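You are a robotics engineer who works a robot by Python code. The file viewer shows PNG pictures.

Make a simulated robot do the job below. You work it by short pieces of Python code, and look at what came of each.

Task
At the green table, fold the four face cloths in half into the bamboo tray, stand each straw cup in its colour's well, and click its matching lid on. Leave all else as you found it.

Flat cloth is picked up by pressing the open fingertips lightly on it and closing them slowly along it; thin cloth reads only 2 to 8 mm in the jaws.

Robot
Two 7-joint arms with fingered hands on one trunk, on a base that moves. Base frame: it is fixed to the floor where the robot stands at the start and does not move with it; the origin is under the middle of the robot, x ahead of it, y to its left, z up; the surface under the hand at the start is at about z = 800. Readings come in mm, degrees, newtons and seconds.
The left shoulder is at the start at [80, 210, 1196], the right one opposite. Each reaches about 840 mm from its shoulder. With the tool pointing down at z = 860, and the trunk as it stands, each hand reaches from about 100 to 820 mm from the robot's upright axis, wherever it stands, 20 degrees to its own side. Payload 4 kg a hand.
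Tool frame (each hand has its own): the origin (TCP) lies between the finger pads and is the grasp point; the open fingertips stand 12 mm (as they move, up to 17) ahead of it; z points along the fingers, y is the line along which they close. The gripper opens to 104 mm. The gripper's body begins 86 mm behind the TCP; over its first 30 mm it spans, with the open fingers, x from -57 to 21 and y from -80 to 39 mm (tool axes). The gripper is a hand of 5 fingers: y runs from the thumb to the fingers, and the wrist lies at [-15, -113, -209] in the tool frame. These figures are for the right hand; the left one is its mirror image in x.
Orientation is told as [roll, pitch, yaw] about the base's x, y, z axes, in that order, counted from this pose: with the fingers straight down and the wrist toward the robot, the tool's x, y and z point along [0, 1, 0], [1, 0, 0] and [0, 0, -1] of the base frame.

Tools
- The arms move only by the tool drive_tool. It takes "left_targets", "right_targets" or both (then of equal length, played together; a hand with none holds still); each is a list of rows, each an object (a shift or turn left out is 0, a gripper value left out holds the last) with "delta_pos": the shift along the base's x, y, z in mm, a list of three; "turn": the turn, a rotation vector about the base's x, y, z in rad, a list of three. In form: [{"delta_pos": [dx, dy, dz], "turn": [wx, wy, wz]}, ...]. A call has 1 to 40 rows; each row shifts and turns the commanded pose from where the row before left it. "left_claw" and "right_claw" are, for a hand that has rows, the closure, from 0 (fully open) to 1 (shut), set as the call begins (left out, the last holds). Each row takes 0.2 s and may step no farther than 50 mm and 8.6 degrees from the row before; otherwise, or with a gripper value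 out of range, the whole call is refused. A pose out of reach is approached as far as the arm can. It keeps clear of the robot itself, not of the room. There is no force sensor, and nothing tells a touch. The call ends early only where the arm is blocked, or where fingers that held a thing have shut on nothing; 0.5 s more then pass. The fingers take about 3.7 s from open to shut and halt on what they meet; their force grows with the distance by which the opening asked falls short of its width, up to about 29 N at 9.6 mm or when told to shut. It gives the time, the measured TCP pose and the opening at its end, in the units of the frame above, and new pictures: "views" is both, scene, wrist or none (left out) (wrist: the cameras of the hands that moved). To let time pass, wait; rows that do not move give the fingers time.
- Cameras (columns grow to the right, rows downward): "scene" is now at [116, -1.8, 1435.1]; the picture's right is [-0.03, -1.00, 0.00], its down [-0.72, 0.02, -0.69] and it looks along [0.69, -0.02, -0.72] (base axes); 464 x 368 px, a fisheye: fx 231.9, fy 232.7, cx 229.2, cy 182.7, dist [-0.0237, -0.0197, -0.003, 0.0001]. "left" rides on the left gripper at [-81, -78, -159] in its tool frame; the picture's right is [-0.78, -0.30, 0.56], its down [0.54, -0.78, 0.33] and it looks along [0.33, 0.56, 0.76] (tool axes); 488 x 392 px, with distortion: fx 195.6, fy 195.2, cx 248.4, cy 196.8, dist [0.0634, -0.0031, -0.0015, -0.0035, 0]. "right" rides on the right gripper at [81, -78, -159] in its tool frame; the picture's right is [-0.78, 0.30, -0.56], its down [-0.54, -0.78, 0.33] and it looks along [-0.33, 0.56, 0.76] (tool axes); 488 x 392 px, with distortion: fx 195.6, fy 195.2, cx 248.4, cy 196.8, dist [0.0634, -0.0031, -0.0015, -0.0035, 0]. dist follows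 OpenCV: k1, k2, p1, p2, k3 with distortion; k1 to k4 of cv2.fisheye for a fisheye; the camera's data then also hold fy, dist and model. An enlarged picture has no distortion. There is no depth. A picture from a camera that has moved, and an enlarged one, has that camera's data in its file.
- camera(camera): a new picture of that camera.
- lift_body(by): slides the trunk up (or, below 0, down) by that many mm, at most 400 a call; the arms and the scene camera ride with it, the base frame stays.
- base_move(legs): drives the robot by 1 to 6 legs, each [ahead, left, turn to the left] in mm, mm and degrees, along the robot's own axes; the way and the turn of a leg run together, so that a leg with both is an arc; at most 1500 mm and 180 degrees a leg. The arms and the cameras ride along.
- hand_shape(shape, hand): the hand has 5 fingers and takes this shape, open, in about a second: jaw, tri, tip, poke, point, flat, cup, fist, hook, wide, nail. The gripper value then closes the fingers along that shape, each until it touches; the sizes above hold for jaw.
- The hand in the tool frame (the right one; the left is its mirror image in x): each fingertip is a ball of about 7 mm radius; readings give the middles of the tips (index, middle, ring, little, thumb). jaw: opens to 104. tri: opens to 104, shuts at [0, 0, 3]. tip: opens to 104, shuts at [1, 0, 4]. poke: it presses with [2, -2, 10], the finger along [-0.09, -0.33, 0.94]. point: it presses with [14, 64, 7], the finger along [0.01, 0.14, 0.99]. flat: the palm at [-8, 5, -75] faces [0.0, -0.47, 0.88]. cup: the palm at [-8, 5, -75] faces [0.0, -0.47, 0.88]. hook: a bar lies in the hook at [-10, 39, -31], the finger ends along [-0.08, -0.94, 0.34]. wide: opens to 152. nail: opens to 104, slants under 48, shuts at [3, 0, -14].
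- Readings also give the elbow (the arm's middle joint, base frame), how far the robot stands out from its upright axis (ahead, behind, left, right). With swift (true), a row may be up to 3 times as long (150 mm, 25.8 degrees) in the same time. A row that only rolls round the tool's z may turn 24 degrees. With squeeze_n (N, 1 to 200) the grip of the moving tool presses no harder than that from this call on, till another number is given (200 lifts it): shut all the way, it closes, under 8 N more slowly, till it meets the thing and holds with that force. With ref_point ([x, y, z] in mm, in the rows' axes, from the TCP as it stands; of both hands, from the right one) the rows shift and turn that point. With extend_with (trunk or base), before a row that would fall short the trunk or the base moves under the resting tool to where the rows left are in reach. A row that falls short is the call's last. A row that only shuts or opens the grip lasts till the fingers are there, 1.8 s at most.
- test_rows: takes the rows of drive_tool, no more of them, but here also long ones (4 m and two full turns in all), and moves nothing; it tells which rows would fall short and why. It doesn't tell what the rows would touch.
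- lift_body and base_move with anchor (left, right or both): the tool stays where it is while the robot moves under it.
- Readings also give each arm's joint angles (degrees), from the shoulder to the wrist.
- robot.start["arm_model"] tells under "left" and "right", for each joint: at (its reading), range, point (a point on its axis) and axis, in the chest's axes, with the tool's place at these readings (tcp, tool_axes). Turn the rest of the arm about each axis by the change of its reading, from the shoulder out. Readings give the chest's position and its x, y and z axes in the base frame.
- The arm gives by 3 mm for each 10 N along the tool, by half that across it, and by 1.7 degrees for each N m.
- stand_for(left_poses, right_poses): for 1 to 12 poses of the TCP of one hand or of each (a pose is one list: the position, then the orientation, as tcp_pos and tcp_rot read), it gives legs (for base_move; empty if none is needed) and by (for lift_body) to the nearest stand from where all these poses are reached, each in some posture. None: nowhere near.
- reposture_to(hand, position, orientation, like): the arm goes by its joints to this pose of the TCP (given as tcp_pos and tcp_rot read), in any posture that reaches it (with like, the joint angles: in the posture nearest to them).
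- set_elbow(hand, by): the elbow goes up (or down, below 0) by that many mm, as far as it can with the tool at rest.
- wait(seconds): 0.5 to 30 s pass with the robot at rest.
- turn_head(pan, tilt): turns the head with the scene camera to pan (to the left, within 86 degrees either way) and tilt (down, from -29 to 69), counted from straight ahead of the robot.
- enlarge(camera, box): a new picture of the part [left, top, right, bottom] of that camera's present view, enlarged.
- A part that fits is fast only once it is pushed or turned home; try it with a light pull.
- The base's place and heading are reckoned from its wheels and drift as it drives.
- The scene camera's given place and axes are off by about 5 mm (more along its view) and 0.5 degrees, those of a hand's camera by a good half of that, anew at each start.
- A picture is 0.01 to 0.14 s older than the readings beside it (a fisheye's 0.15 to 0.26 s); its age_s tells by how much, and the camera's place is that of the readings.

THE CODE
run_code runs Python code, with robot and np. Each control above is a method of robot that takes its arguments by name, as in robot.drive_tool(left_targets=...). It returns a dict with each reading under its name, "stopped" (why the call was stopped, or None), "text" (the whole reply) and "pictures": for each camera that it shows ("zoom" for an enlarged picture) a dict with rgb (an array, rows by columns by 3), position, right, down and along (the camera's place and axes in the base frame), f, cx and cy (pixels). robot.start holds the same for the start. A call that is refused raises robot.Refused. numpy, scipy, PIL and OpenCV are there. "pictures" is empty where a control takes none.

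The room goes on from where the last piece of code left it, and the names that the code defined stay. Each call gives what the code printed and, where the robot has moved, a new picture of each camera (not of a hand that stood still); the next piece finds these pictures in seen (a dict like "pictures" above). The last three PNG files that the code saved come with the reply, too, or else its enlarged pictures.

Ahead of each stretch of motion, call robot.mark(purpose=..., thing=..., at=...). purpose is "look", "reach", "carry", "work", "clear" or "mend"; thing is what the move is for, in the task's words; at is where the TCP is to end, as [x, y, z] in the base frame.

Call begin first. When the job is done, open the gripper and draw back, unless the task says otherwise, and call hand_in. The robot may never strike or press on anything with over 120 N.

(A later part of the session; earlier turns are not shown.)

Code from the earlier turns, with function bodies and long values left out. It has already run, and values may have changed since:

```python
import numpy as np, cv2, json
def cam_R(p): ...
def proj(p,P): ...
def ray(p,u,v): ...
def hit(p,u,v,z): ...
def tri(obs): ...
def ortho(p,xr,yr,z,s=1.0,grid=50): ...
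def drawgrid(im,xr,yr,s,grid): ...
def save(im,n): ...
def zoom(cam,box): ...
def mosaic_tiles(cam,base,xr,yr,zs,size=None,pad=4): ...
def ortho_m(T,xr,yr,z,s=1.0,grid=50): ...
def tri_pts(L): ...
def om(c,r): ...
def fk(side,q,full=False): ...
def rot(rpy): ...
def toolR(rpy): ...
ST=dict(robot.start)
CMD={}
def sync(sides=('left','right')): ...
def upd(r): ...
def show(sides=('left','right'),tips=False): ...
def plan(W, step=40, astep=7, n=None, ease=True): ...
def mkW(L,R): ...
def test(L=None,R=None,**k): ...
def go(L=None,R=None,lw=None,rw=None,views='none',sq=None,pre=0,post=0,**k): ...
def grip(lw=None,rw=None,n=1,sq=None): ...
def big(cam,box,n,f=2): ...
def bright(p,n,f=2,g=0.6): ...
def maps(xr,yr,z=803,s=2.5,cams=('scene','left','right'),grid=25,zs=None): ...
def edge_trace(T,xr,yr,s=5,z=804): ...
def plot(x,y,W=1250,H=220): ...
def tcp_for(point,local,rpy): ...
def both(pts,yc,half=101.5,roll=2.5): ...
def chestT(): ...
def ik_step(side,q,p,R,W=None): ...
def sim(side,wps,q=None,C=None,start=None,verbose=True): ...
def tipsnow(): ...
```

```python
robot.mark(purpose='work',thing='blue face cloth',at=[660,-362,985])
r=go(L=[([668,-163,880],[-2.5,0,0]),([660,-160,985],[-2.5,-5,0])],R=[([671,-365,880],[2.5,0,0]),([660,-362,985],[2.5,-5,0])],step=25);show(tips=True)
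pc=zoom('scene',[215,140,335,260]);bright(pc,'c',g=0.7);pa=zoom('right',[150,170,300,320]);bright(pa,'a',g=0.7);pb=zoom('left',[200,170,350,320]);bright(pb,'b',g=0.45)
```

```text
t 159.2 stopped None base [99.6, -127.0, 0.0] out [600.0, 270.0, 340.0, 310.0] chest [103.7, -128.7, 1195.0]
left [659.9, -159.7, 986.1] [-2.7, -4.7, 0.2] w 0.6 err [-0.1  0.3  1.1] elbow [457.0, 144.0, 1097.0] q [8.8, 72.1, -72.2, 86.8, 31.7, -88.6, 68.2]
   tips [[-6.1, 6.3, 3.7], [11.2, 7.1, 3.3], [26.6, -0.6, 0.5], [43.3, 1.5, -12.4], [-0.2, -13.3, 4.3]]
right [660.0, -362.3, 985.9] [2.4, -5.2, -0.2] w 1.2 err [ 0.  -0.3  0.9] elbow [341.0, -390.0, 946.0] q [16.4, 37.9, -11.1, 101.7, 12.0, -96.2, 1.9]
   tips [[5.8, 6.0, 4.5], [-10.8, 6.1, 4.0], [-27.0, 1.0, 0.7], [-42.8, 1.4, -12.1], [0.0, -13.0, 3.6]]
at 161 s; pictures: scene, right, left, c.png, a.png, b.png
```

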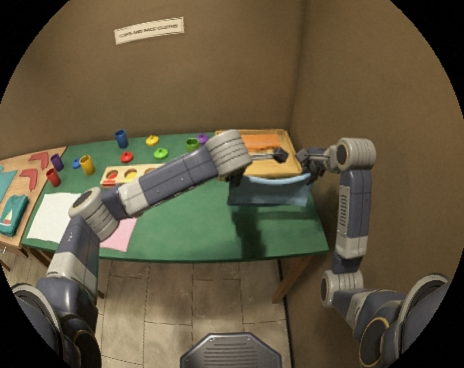

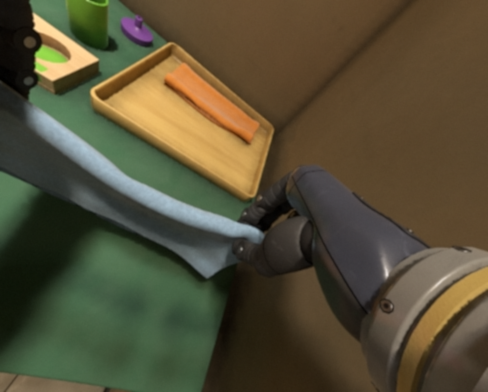

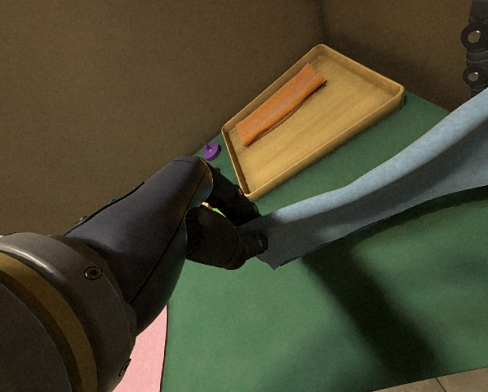

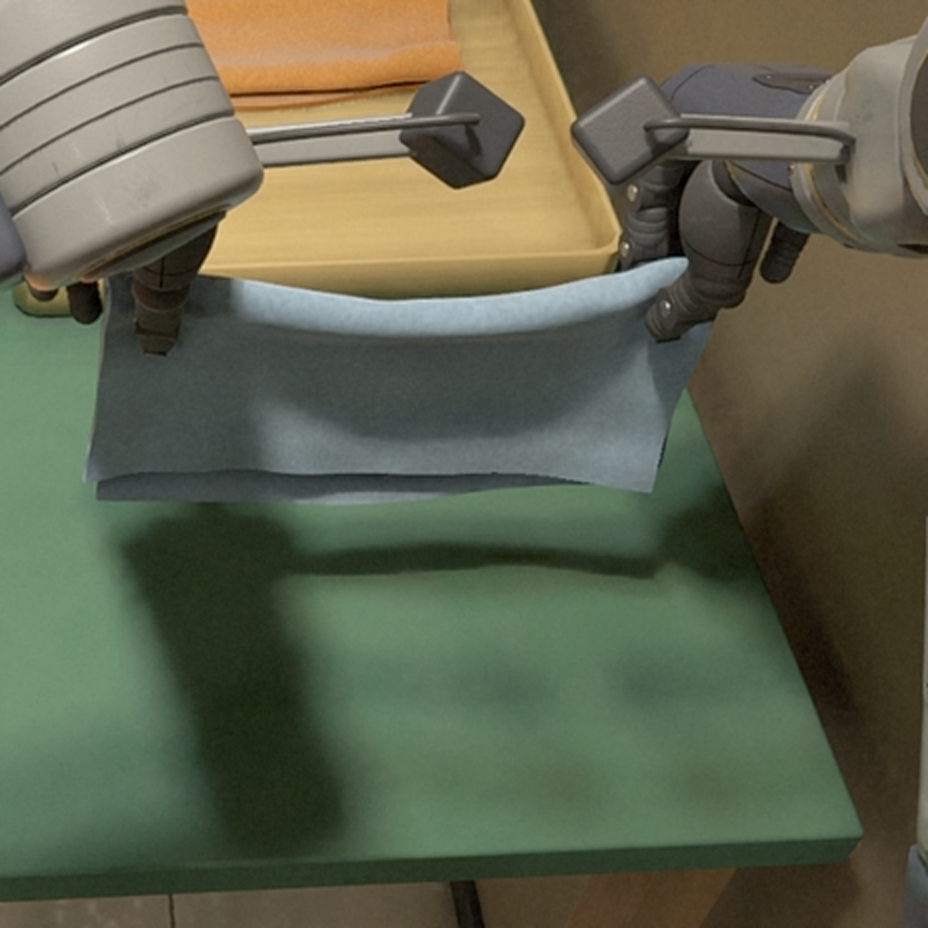

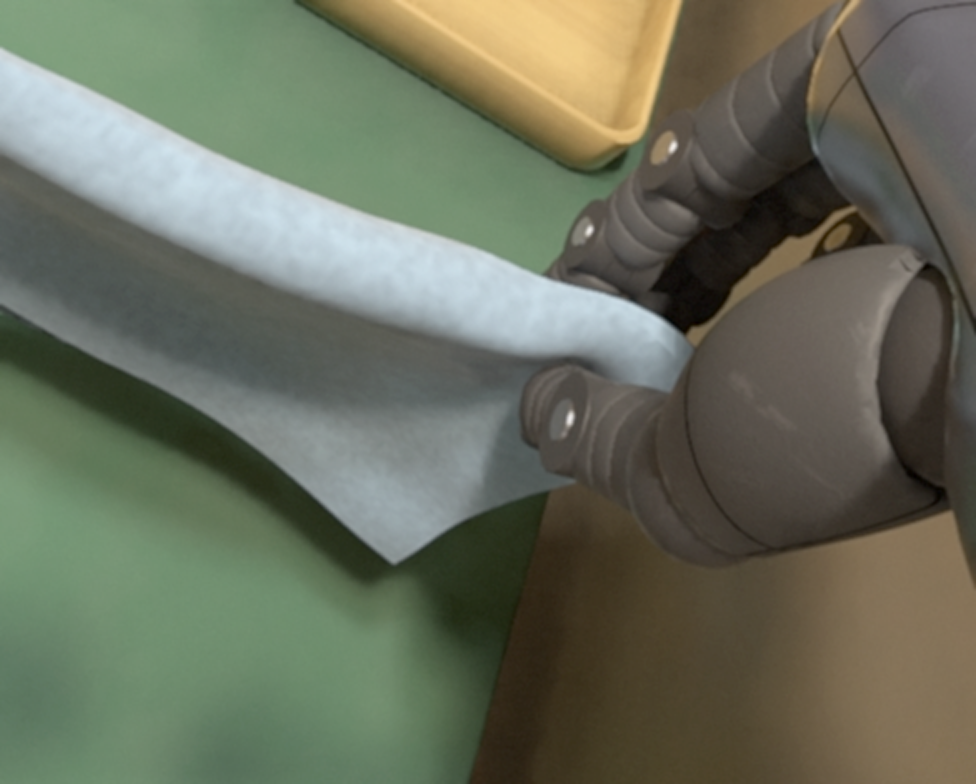

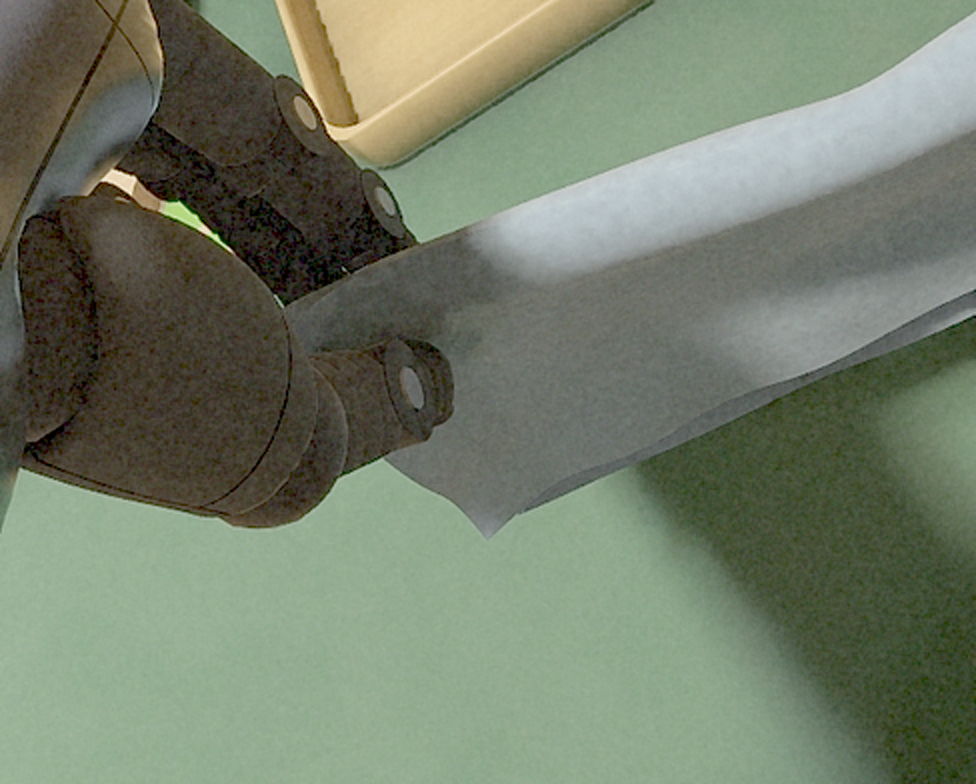

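```python
def hitx(p,u,v,x):
    d=ray(p,u,v);o=np.array(p['position'],float);return o+d*(x-o[0])/d[0]
print(hitx(pc,653/2,491/2,655),hitx(pc,86/2,481/2,655),hitx(pc,98/2,499/2,662),hitx(pc,360/2,503/2,662),hitx(pc,360/2,476/2,655))
print(tri([(pc,653/2,491/2),(pa,395/2,563/2)]),tri([(pc,86/2,481/2),(pb,489/2,539/2)]))
robot.mark(purpose='carry',thing='blue face cloth',at=[895,-362,985])
r=upd(robot.base_move(legs=[[235,0,0]]));sync();show()
M=maps((800,1150),(-470,-70),z=806,s=2,cams=('scene',),grid=25)
```

```text
[ 655.  -396.6  857.3] [ 655.  -138.7  875.4] [ 662.  -144.2  853. ] [ 662.  -265.3  844.8] [ 655.  -260.8  873.9]
(array([ 637.1, -381.4,  881. ]), [4.1, 4.1]) (array([ 643.4, -136.2,  894.5]), [3.5, 3.5])
t 164.2 stopped None base [326.7, -125.7, 0.1] out [600.0, 270.0, 340.0, 310.0] chest [332.8, -128.9, 1195.0]
left [888.6, -161.5, 985.2] [-2.7, -5.0, 0.0] w 0.6 err [0. 0. 0.] elbow [686.0, 143.0, 1097.0] q [8.9, 72.0, -72.4, 87.1, 31.2, -88.6, 68.4]
right [888.5, -363.9, 984.4] [2.4, -5.0, -0.3] w 1.2 err [0. 0. 0.] elbow [569.0, -390.0, 946.0] q [16.4, 37.9, -11.2, 101.6, 12.0, -96.2, 1.9]
at 166 s; pictures: scene, right, left, a.png
```

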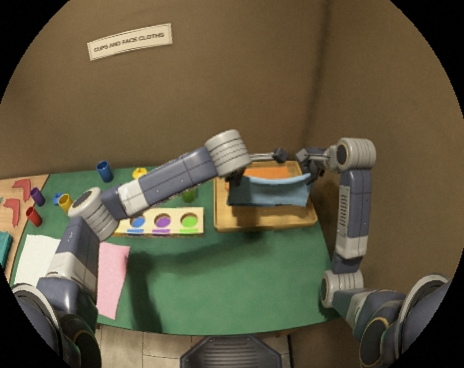

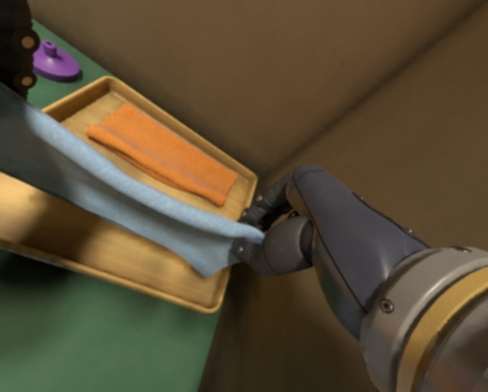

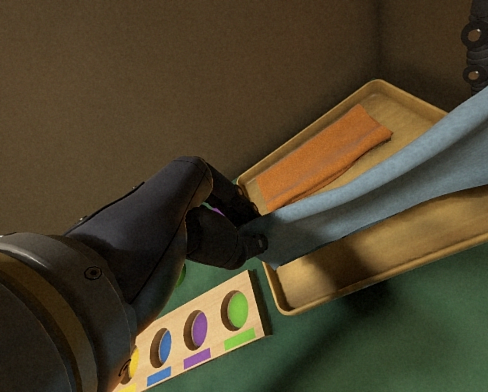

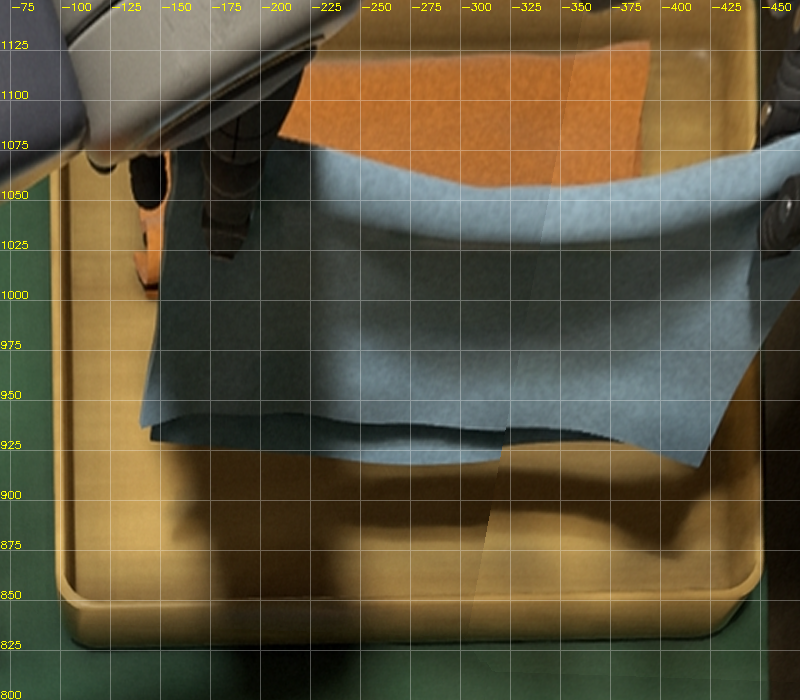

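```python
robot.mark(purpose='carry',thing='blue face cloth',at=[956,-362,831])
W=both([(866,935,-2),(866,903,2),(900,870,9),(940,843,17),(956,831,20)],-261,half=101)
sim('left',W['L']);test(**W,step=16,astep=4)
r=go(**W,step=16,astep=4);show()
M=maps((800,1100),(-470,-70),z=812,s=2.5,cams=('scene','left','right'),grid=25)
```

```text
left [ 866 -160  935] q [ 10.4  66.2 -76.2  88.4  29.  -86.7  70.6] elbow [ 675.3  148.1 1069.6] wrist [ 745.4 -135.9 1139.3] err 0.0
left [ 866 -160  903] q [ 10.1  63.9 -76.9  84.2  30.6 -83.8  69. ] elbow [ 670.6  145.7 1059. ] wrist [ 759.9 -135.9 1115.2] err 0.0
left [ 900 -160  870] q [  5.8  64.8 -74.   68.2  37.9 -77.6  60.5] elbow [ 676.4  126.2 1062.3] wrist [ 820.6 -135.9 1093.6] err 0.0
left [ 940 -160  843] q [ -3.   68.4 -69.4  44.   47.7 -72.   47.1] elbow [ 687.4   84.1 1077.6] wrist [ 892.4 -135.9 1075.5] err 0.1
left [ 956 -160  831] q [ -8.6  70.5 -67.   30.3  51.8 -69.2  39.8] elbow [ 690.3   56.2 1087.2] wrist [ 920.7 -135.9 1065.6] err 0.0
every row is in reach
t 170.7 stopped None base [326.8, -125.7, 0.1] out [700.0, 270.0, 280.0, 310.0] chest [332.8, -129.1, 1195.1]
left [955.3, -159.0, 831.1] [-2.7, 19.9, -0.2] w 0.3 err [-0.7  1.   0.1] elbow [688.0, 62.0, 1084.0] q [-7.6, 69.8, -66.2, 32.5, 50.4, -69.9, 40.5]
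right [955.3, -361.9, 831.2] [2.7, 19.7, -0.2] w 0.0 err [-0.7  0.1  0.2] elbow [624.0, -383.0, 991.0] q [10.5, 51.0, -12.1, 50.8, 11.9, -83.6, 0.4]
at 171 s; pictures: scene, right, left, a.png, b.png, c.png
```

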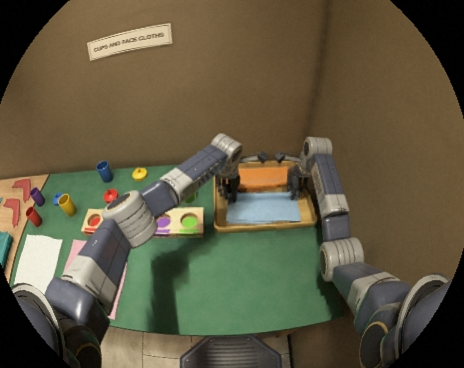

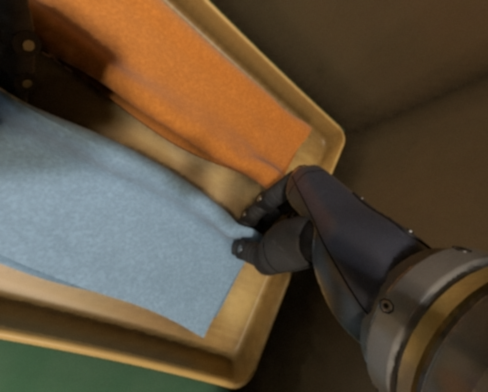

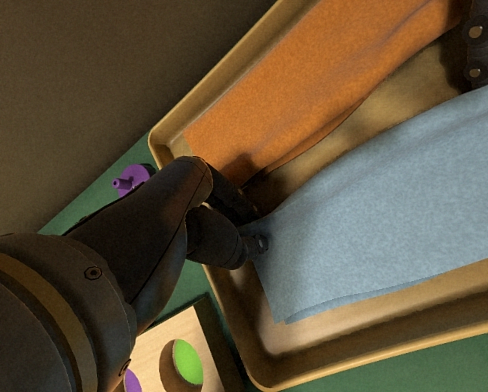

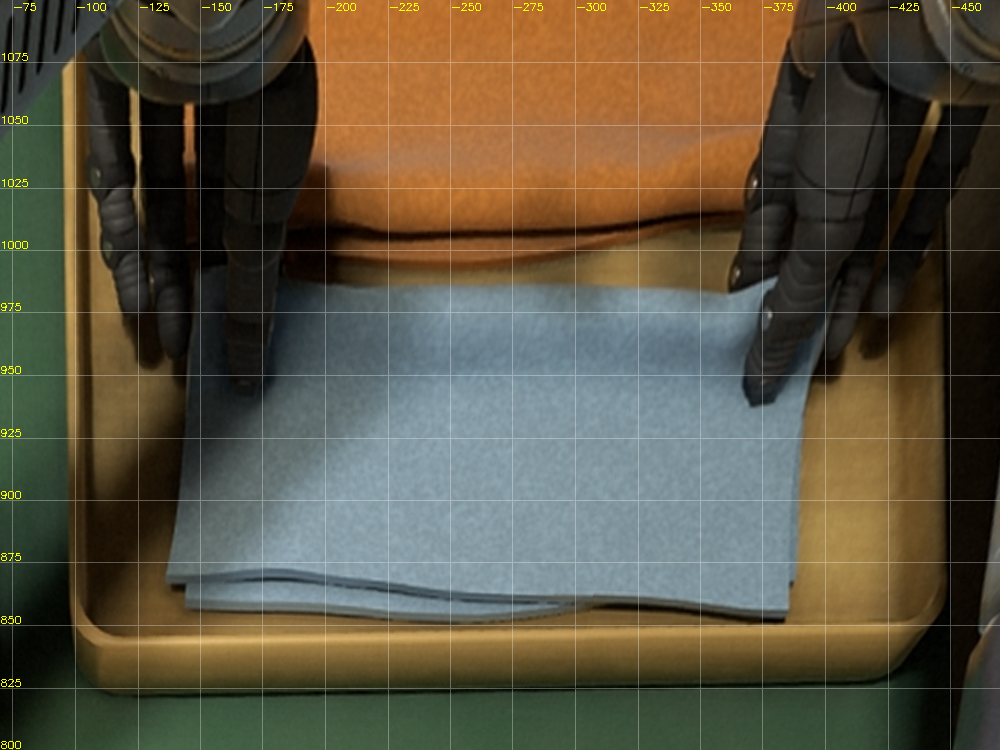

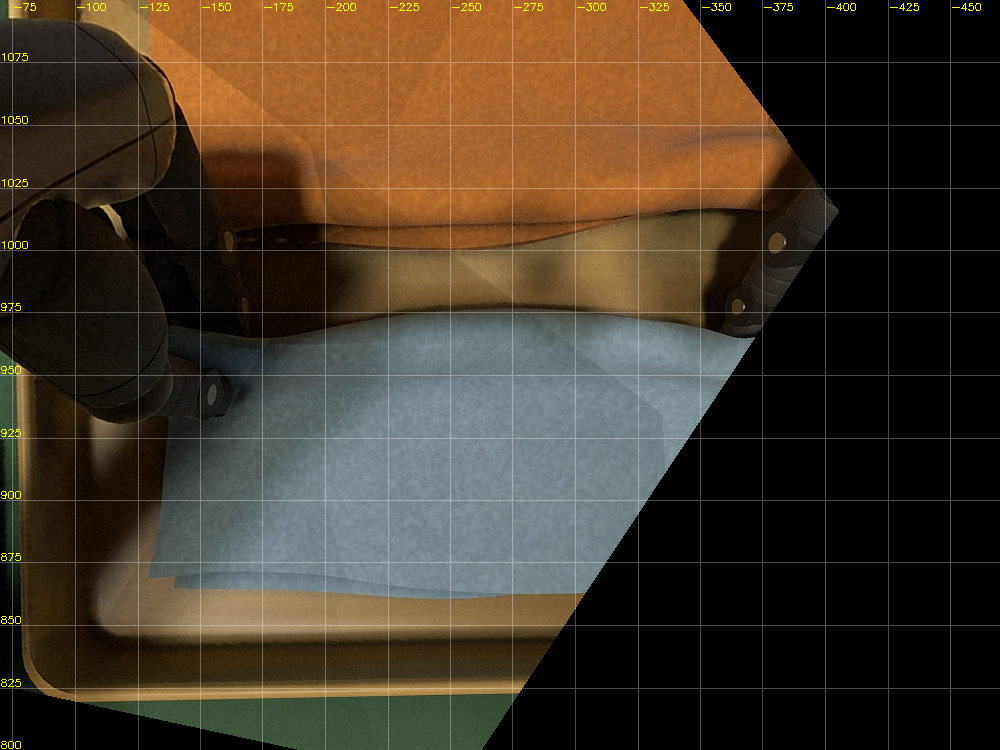

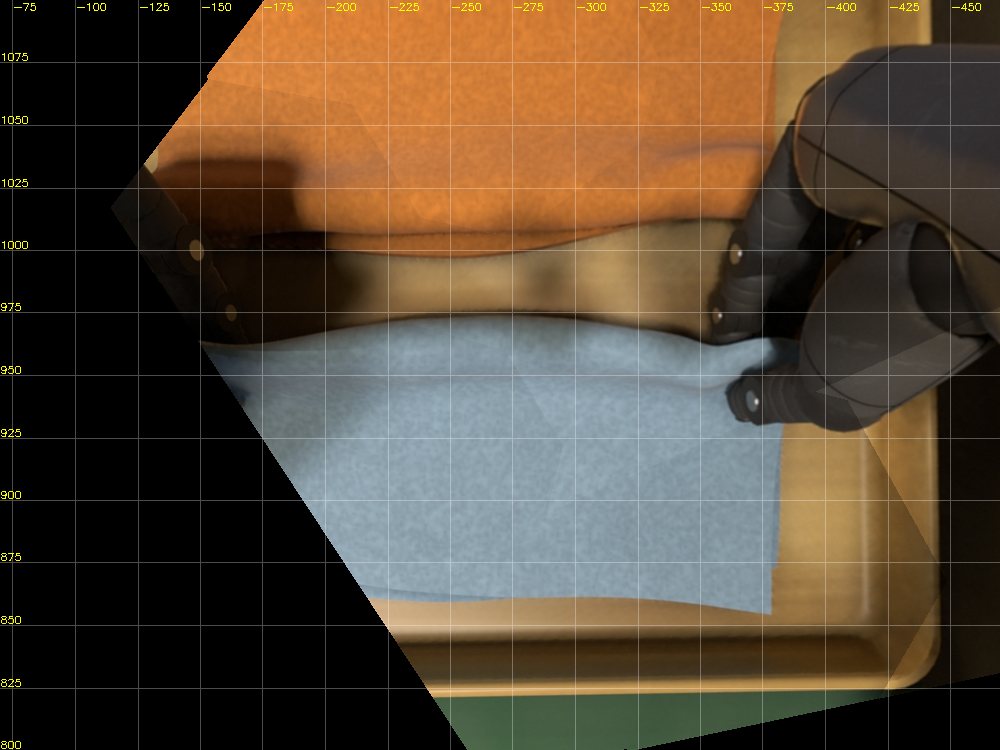

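```python
robot.mark(purpose='clear',thing='blue face cloth',at=[930,-350,890])
W=both([(962,831,10)],-261,half=101)
r=go(**W,lw=45,rw=45,n=5,ease=False,post=2)
W=both([(968,858,6),(935,895,3)],-259,half=101)
r=go(**W,lw=59,rw=59,step=22);show()
M=maps((800,1150),(-470,-70),z=812,s=2.5,cams=('scene','left','right'),grid=25)
for bx,by in((300,310),(300,240),(240,240)):
    print(bx,by);C=(np.array([bx+3,by,1195.5]),np.eye(3));d=np.array([bx+3,by,0])-np.array(ST['chest position'])*[1,1,0]
    for s,y in(('left',411),('right',209)):
        sim(s,[([665,y,860],[0,3,0]),([610,y,817],[0,3,0]),([640,y,980],[0,-8,0])],C=C,start=np.r_[CMD[s][0]+d,CMD[s][1]])
```

```text
t 174.4 stopped None base [326.8, -125.7, 0.1] out [680.0, 270.0, 330.0, 300.0] chest [332.4, -128.9, 1194.6]
left [934.4, -157.3, 895.8] [-2.5, 3.0, -0.1] w 57.3 err [-0.6  0.7  0.8] elbow [681.0, 127.0, 1075.0] q [5.6, 67.5, -73.6, 67.1, 35.0, -75.0, 60.3]
right [934.1, -359.6, 895.6] [2.8, 3.1, -0.2] w 58.2 err [-0.9  0.4  0.6] elbow [575.0, -383.0, 949.0] q [13.6, 38.9, -11.5, 80.8, 10.7, -84.9, 1.0]
300 310
left [665 411 860] q [  51.8   49.8 -108.5  125.8   14.5  -91.4   73.3] elbow [ 510.1  714.3 1007.3] wrist [ 562.7  426.  1074.9] err 0.0
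left [610 411 817] q [  59.4   47.2 -129.9  127.9    0.7  -88.4   83. ] elbow [ 484.1  724.3 1002. ] wrist [ 507.7  426.  1031.9] err 0.0
left [640 411 980] q [  35.2   48.6  -86.1  143.    11.7 -118.7   69.5] elbow [552.5 665.  997. ] wrist [ 498.6  426.  1171.4] err 0.0
right [665 209 860] q [  0.1  -3.9 -26.6 125.7 -15.9 -91.   21.2] elbow [343.   90.5 897.4] wrist [ 562.7  193.9 1074.9] err 0.0
right [610 209 817] q [ -1.9 -23.  -26.2 127.8 -23.5 -75.4  23. ] elbow [247.6  86.1 926.2] wrist [ 507.7  193.9 1031.9] err 0.0
right [640 209 980] q [  -4.5   11.4  -35.8  142.8  -23.8 -114.5   24.5] elbow [425.3  91.2 898.5] wrist [ 498.6  193.9 1171.4] err 0.0
300 240
left [665 411 860] q [  74.2   53.6 -114.2  129.4   18.2  -80.2   61.3] elbow [ 430.3  691.3 1024.6] wrist [ 562.7  426.  1074.9] err 0.0
left [610 411 817] q [  86.2   53.7 -137.7  131.7    1.4  -73.2   69.2] elbow [ 384.1  700.2 1030.2] wrist [ 507.7  426.  1031.9] err 0.0
left [640 411 980] q [  68.    53.1  -92.9  148.8   22.4 -101.3   59.3] elbow [ 452.5  679.8 1016.8] wrist [ 498.6  426.  1171.4] err 0.0
right [665 209 860] q [-11.    5.4 -32.7 118.2 -20.1 -96.9  37.1] elbow [394.4  21.  895.4] wrist [ 562.7  194.  1074.9] err 0.0
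right [610 209 817] q [-13.  -10.5 -35.1 120.1 -29.8 -86.4  41.5] elbow [314.8   2.4 903.5] wrist [ 507.7  194.  1031.9] err 0.0
right [640 209 980] q [ -18.9   20.9  -38.9  132.7  -28.4 -120.3   38. ] elbow [472.6  47.5 910.1] wrist [ 498.6  194.  1171.4] err 0.0
240 240
left [665 411 860] q [  65.    52.2 -101.4  118.6   24.2  -79.    55. ] elbow [ 404.4  674.7 1015.6] wrist [ 562.7  426.  1074.9] err 0.0
left [610 411 817] q [  78.6   48.8 -121.4  123.2   11.3  -73.4   59.6] elbow [ 349.9  680.8 1006.3] wrist [ 507.7  426.  1031.9] err 0.0
left [640 411 980] q [ 62.1  56.3 -85.2 137.3  27.4 -95.3  56.4] elbow [ 419.5  678.5 1028.5] wrist [ 498.6  426.  1171.4] err 0.0
right [665 209 860] q [ -9.6  14.6 -28.3 108.8 -13.6 -94.4  34.4] elbow [380.3  29.8 901. ] wrist [ 562.7  194.  1074.9] err 0.0
right [610 209 817] q [-10.3   0.2 -31.2 112.9 -21.6 -86.6  37.6] elbow [306.9  16.4 895.5] wrist [ 507.7  194.  1031.9] err 0.0
right [640 209 980] q [ -15.    25.1  -31.5  124.5  -20.4 -112.6   34.1] elbow [431.7  48.3 917. ] wrist [ 498.6  194.  1171.4] err 0.0
at 174 s; pictures: scene, right, left, a.png, b.png, c.png
```

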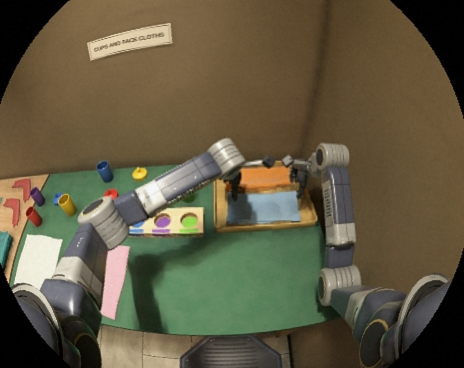

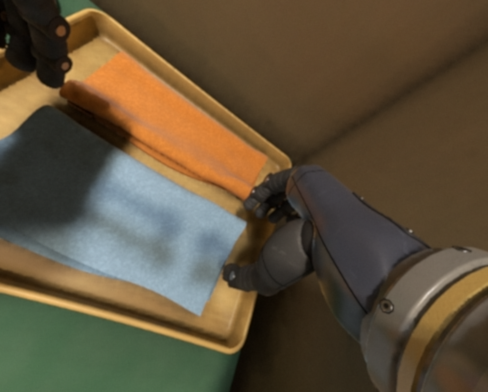

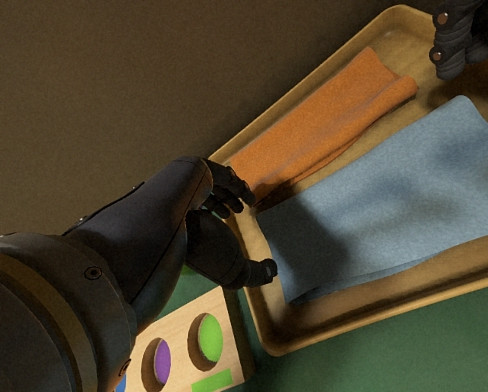

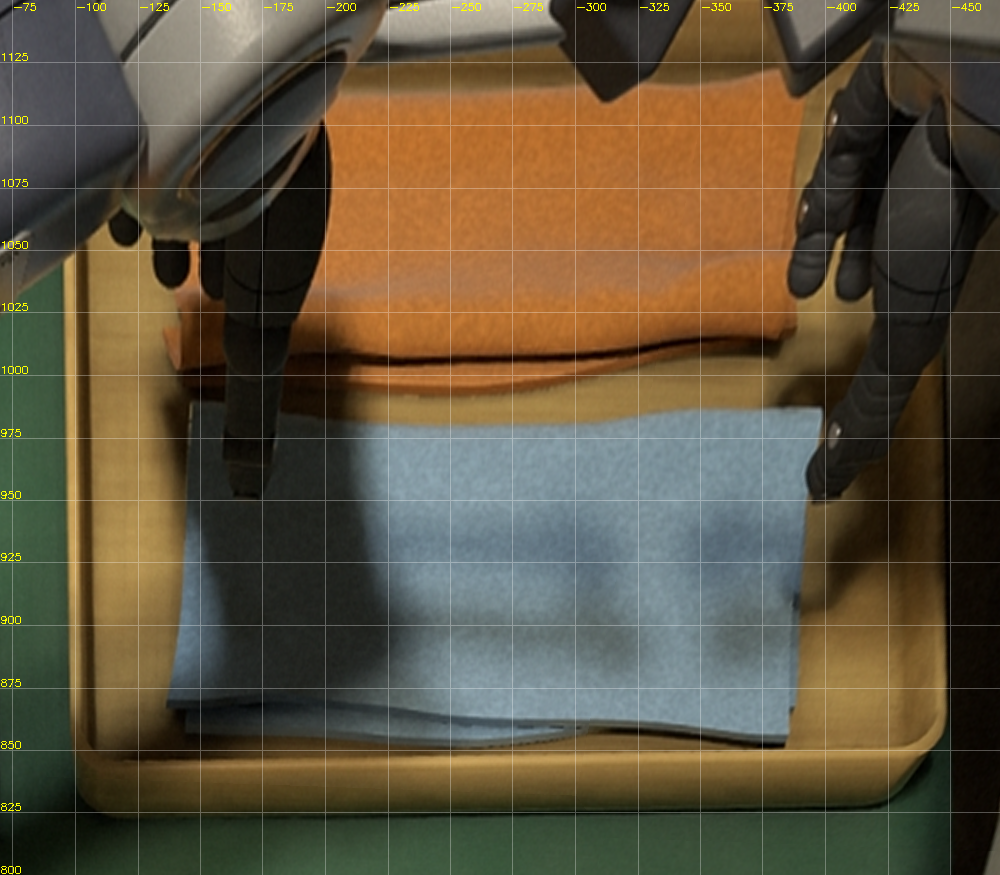

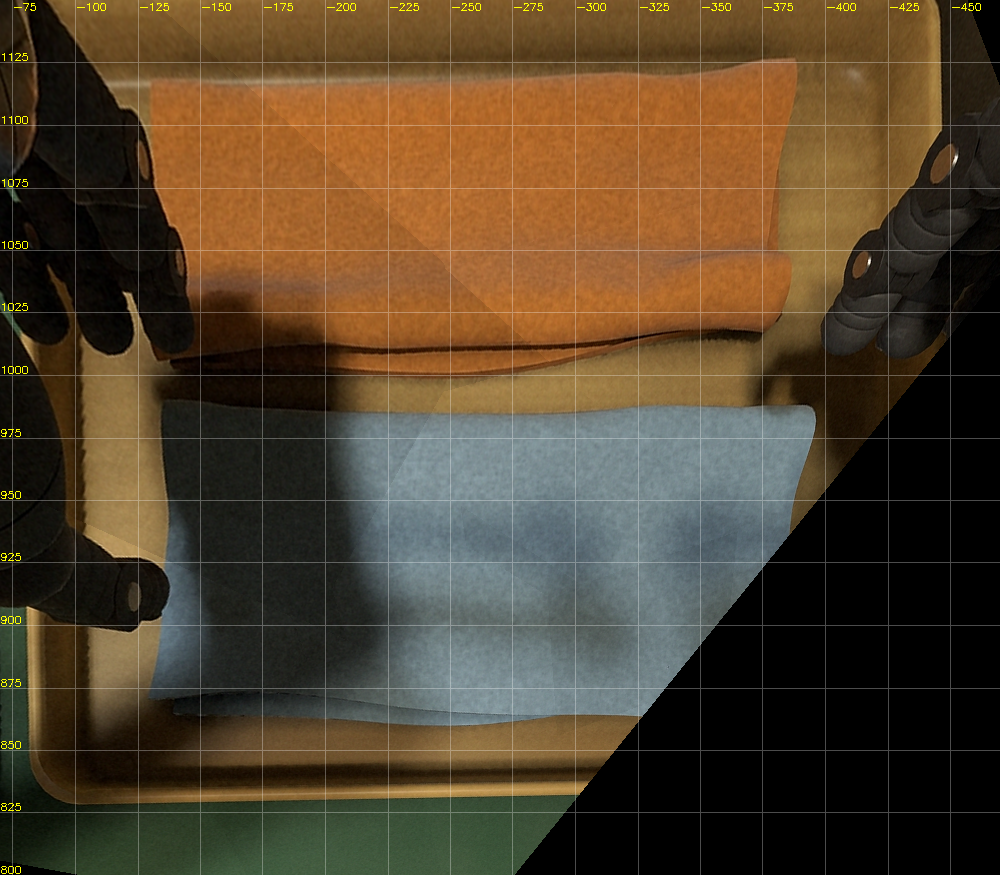

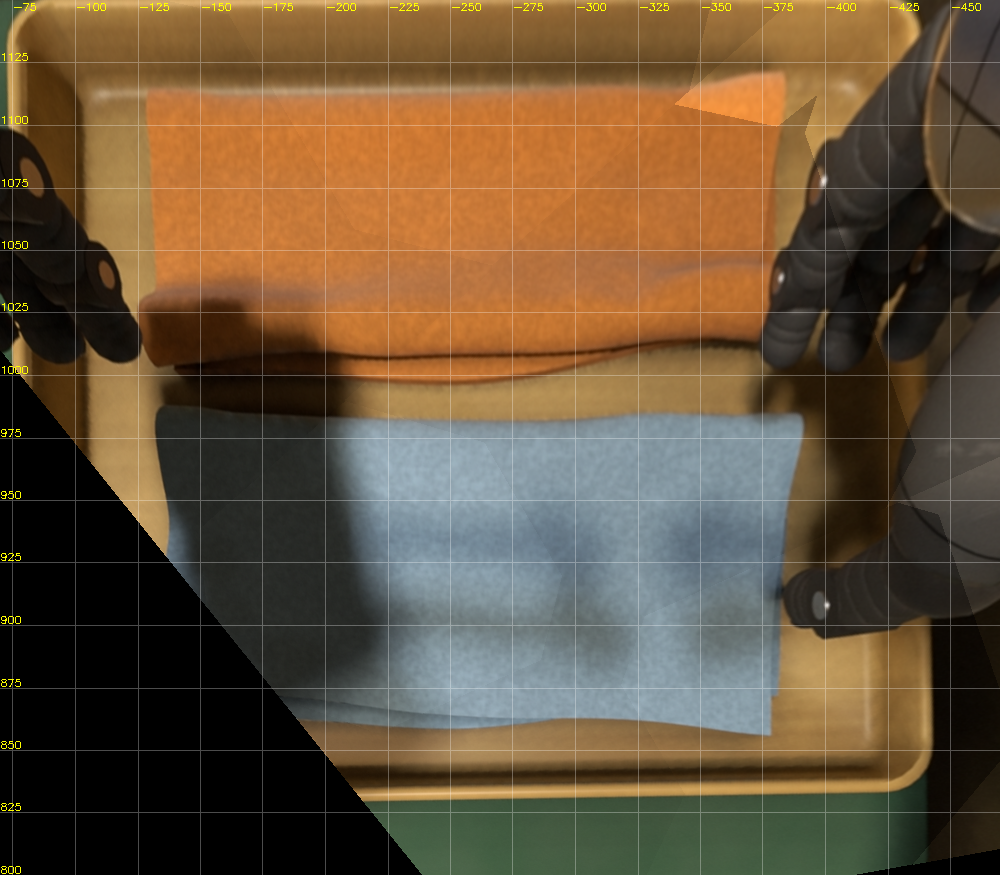

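```python
robot.mark(purpose='reach',thing='pink face cloth',at=[668,209,900])
W=both([(850,905,3)],-205,half=101)
r=go(**W,step=35)
r=upd(robot.base_move(legs=[[-180,515,0]]));sync();show()
M=maps((500,840),(140,490),z=804,s=2.5,cams=('scene','left','right'),grid=25)
ZO=zoom('scene',[335,135,412,200])
```

```text
t 179.7 stopped None base [147.8, 397.8, 0.1] out [590.0, 270.0, 400.0, 280.0] chest [148.8, 395.8, 1194.7]
left [665.8, 422.7, 906.3] [-2.6, 3.0, 0.2] w 57.3 err [0. 0. 0.] elbow [463.0, 722.0, 1051.0] q [21.8, 62.1, -79.1, 94.5, 32.1, -85.6, 66.1]
right [666.8, 220.8, 906.5] [2.7, 3.1, 0.1] w 58.2 err [0. 0. 0.] elbow [343.0, 160.0, 919.0] q [9.9, 27.1, -14.4, 102.6, 5.9, -94.6, 8.3]
at 180 s; pictures: scene, right, left, a.png, b.png, c.png
```

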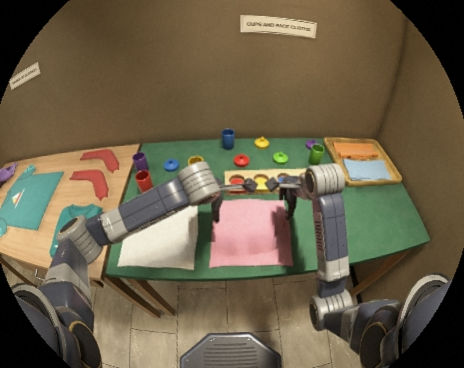

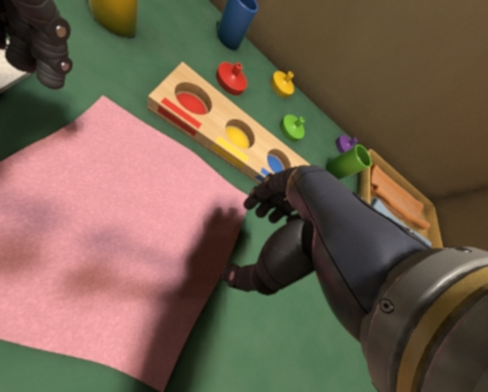

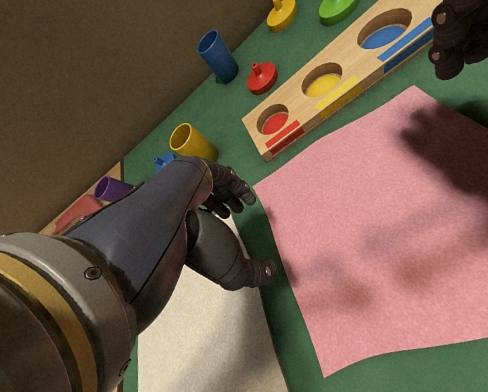

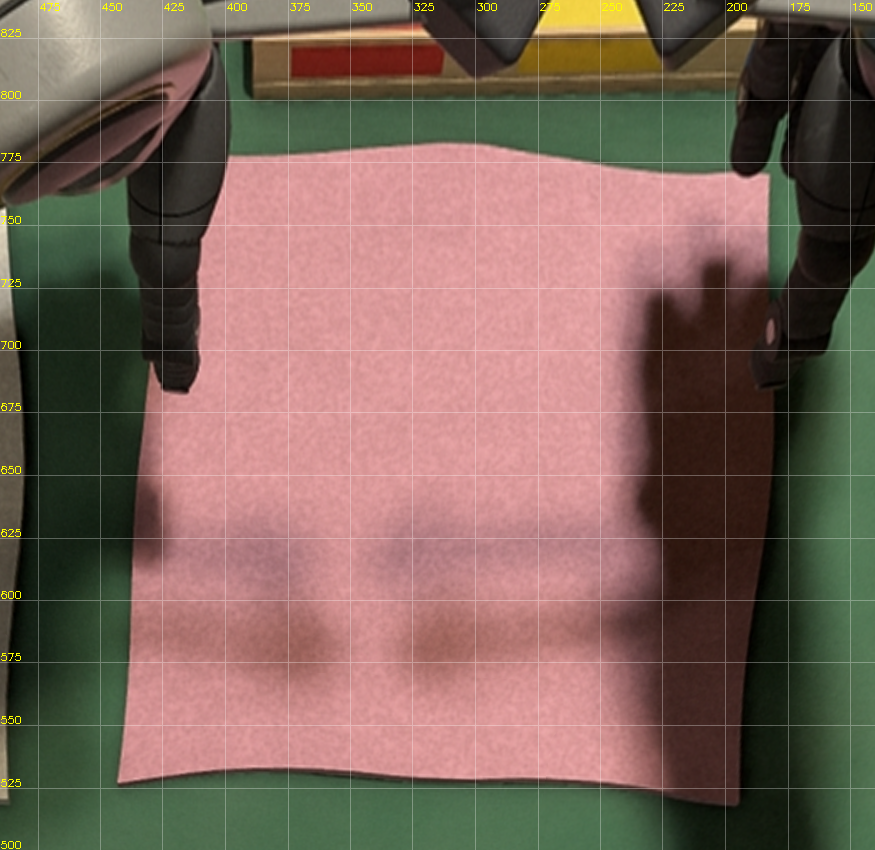

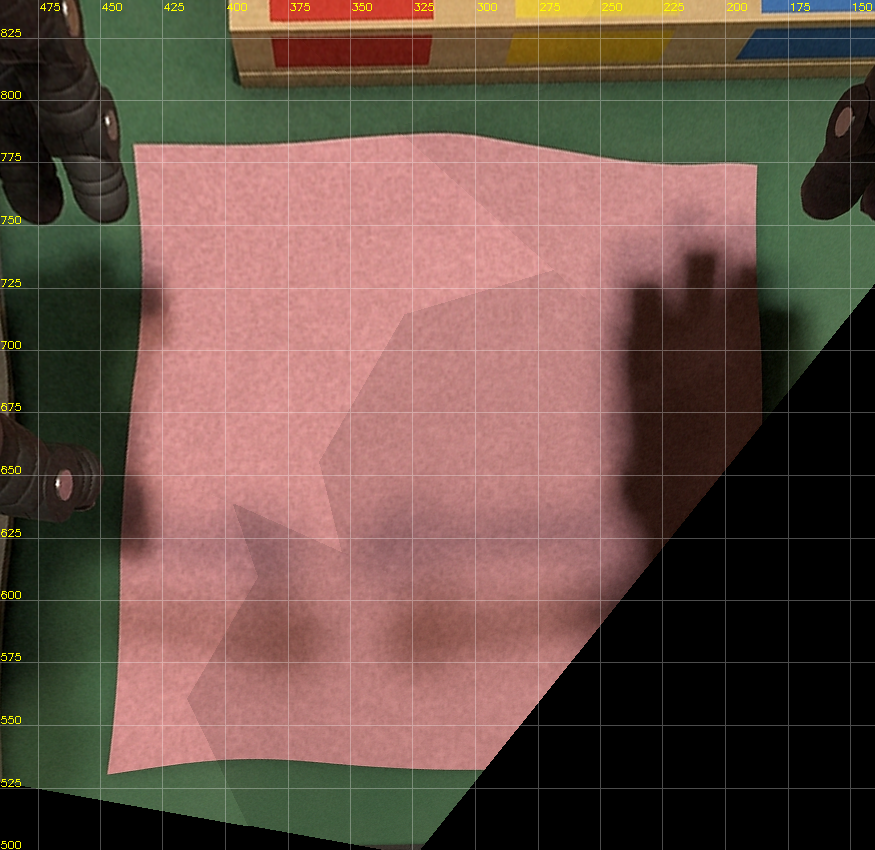

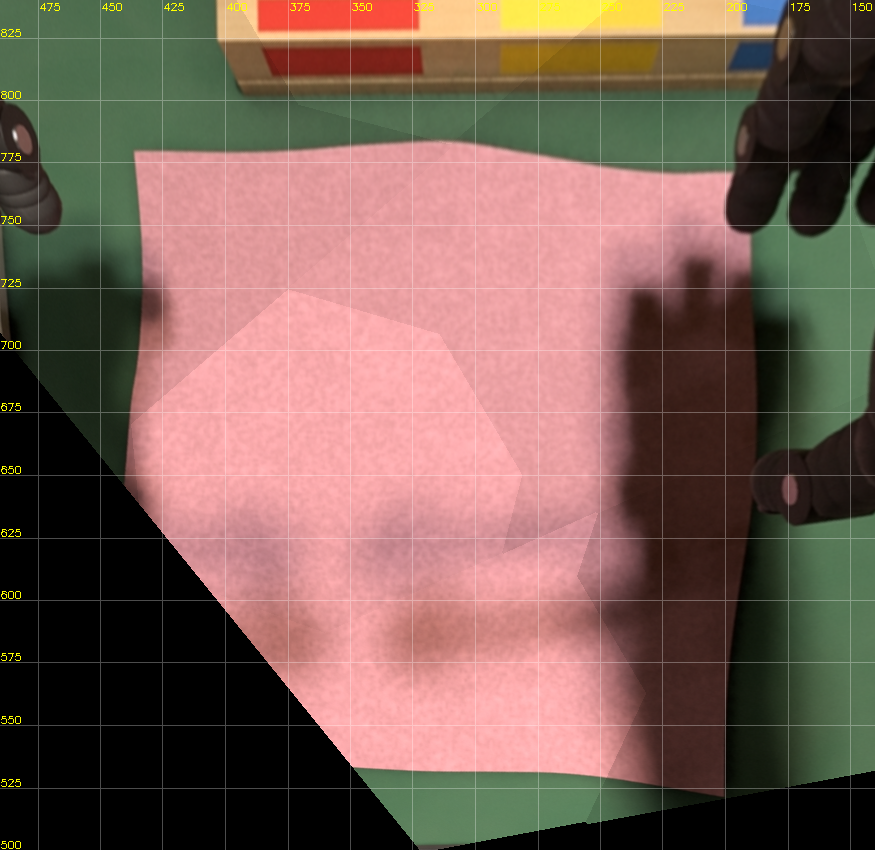

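```python
def sweep(name,midL,yL,midR,yR,a=44,D=60,zc=815.3,half=36.3):
    xl,xr=midL+a-half,midR+a-half
    robot.mark(purpose='reach',thing=name,at=[xr,yR,zc])
    go(L=[([xl,yL,835],[-2.5,3,0]),([xl,yL,zc],None)],R=[([xr,yR,835],[2.5,3,0]),([xr,yR,zc],None)],step=16,post=0);show()
    robot.mark(purpose='work',thing=name,at=[xr-D,yR,zc])
    go(L=[([xl-D,yL,zc],None)],R=[([xr-D,yR,zc],None)],step=9);show(tips=True)
sweep('pink face cloth',657.5,412,647.5,210)
M=maps((500,800),(160,460),z=804,s=3,cams=('left','right'),grid=20)
bright(zoom('scene',[195,170,305,280]),'c',g=0.9)
```

```text
t 181.7 stopped None base [147.8, 397.9, 0.1] out [590.0, 270.0, 380.0, 290.0] chest [148.2, 395.6, 1195.1]
left [665.0, 411.5, 816.5] [-2.6, 2.9, 0.2] w 57.3 err [-0.2 -0.5  1.2] elbow [441.0, 711.0, 1015.0] q [21.2, 53.3, -86.3, 86.5, 22.6, -74.5, 68.8]
right [655.4, 210.4, 816.4] [2.7, 2.9, 0.0] w 58.2 err [0.2 0.4 1.1] elbow [280.0, 169.0, 900.0] q [12.1, 14.5, -14.1, 98.0, 4.3, -77.7, 4.1]
t 183.9 stopped None base [147.8, 397.9, 0.1] out [530.0, 270.0, 390.0, 290.0] chest [148.5, 395.6, 1194.2]
left [605.5, 411.9, 816.6] [-2.5, 2.8, 0.1] w 57.9 err [ 0.3 -0.1  1.3] elbow [420.0, 724.0, 998.0] q [26.2, 48.9, -92.2, 98.4, 16.9, -81.1, 74.0]
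   tips [[-5.9, 36.9, 3.5], [11.0, 36.5, 3.9], [26.8, 36.9, -0.7], [43.0, 39.1, -11.7], [-0.1, -37.5, 2.7]]
right [597.0, 210.3, 816.9] [2.8, 2.6, 0.1] w 58.5 err [1.8 0.3 1.6] elbow [223.0, 182.0, 894.0] q [13.3, 3.4, -13.6, 110.1, 2.8, -78.8, 1.8]
   tips [[6.1, 38.4, 4.2], [-10.5, 34.3, 4.0], [-28.0, 36.9, 0.3], [-42.7, 39.2, -12.3], [0.5, -38.2, 3.6]]
at 184 s; pictures: scene, right, left, a.png, b.png, c.png
```

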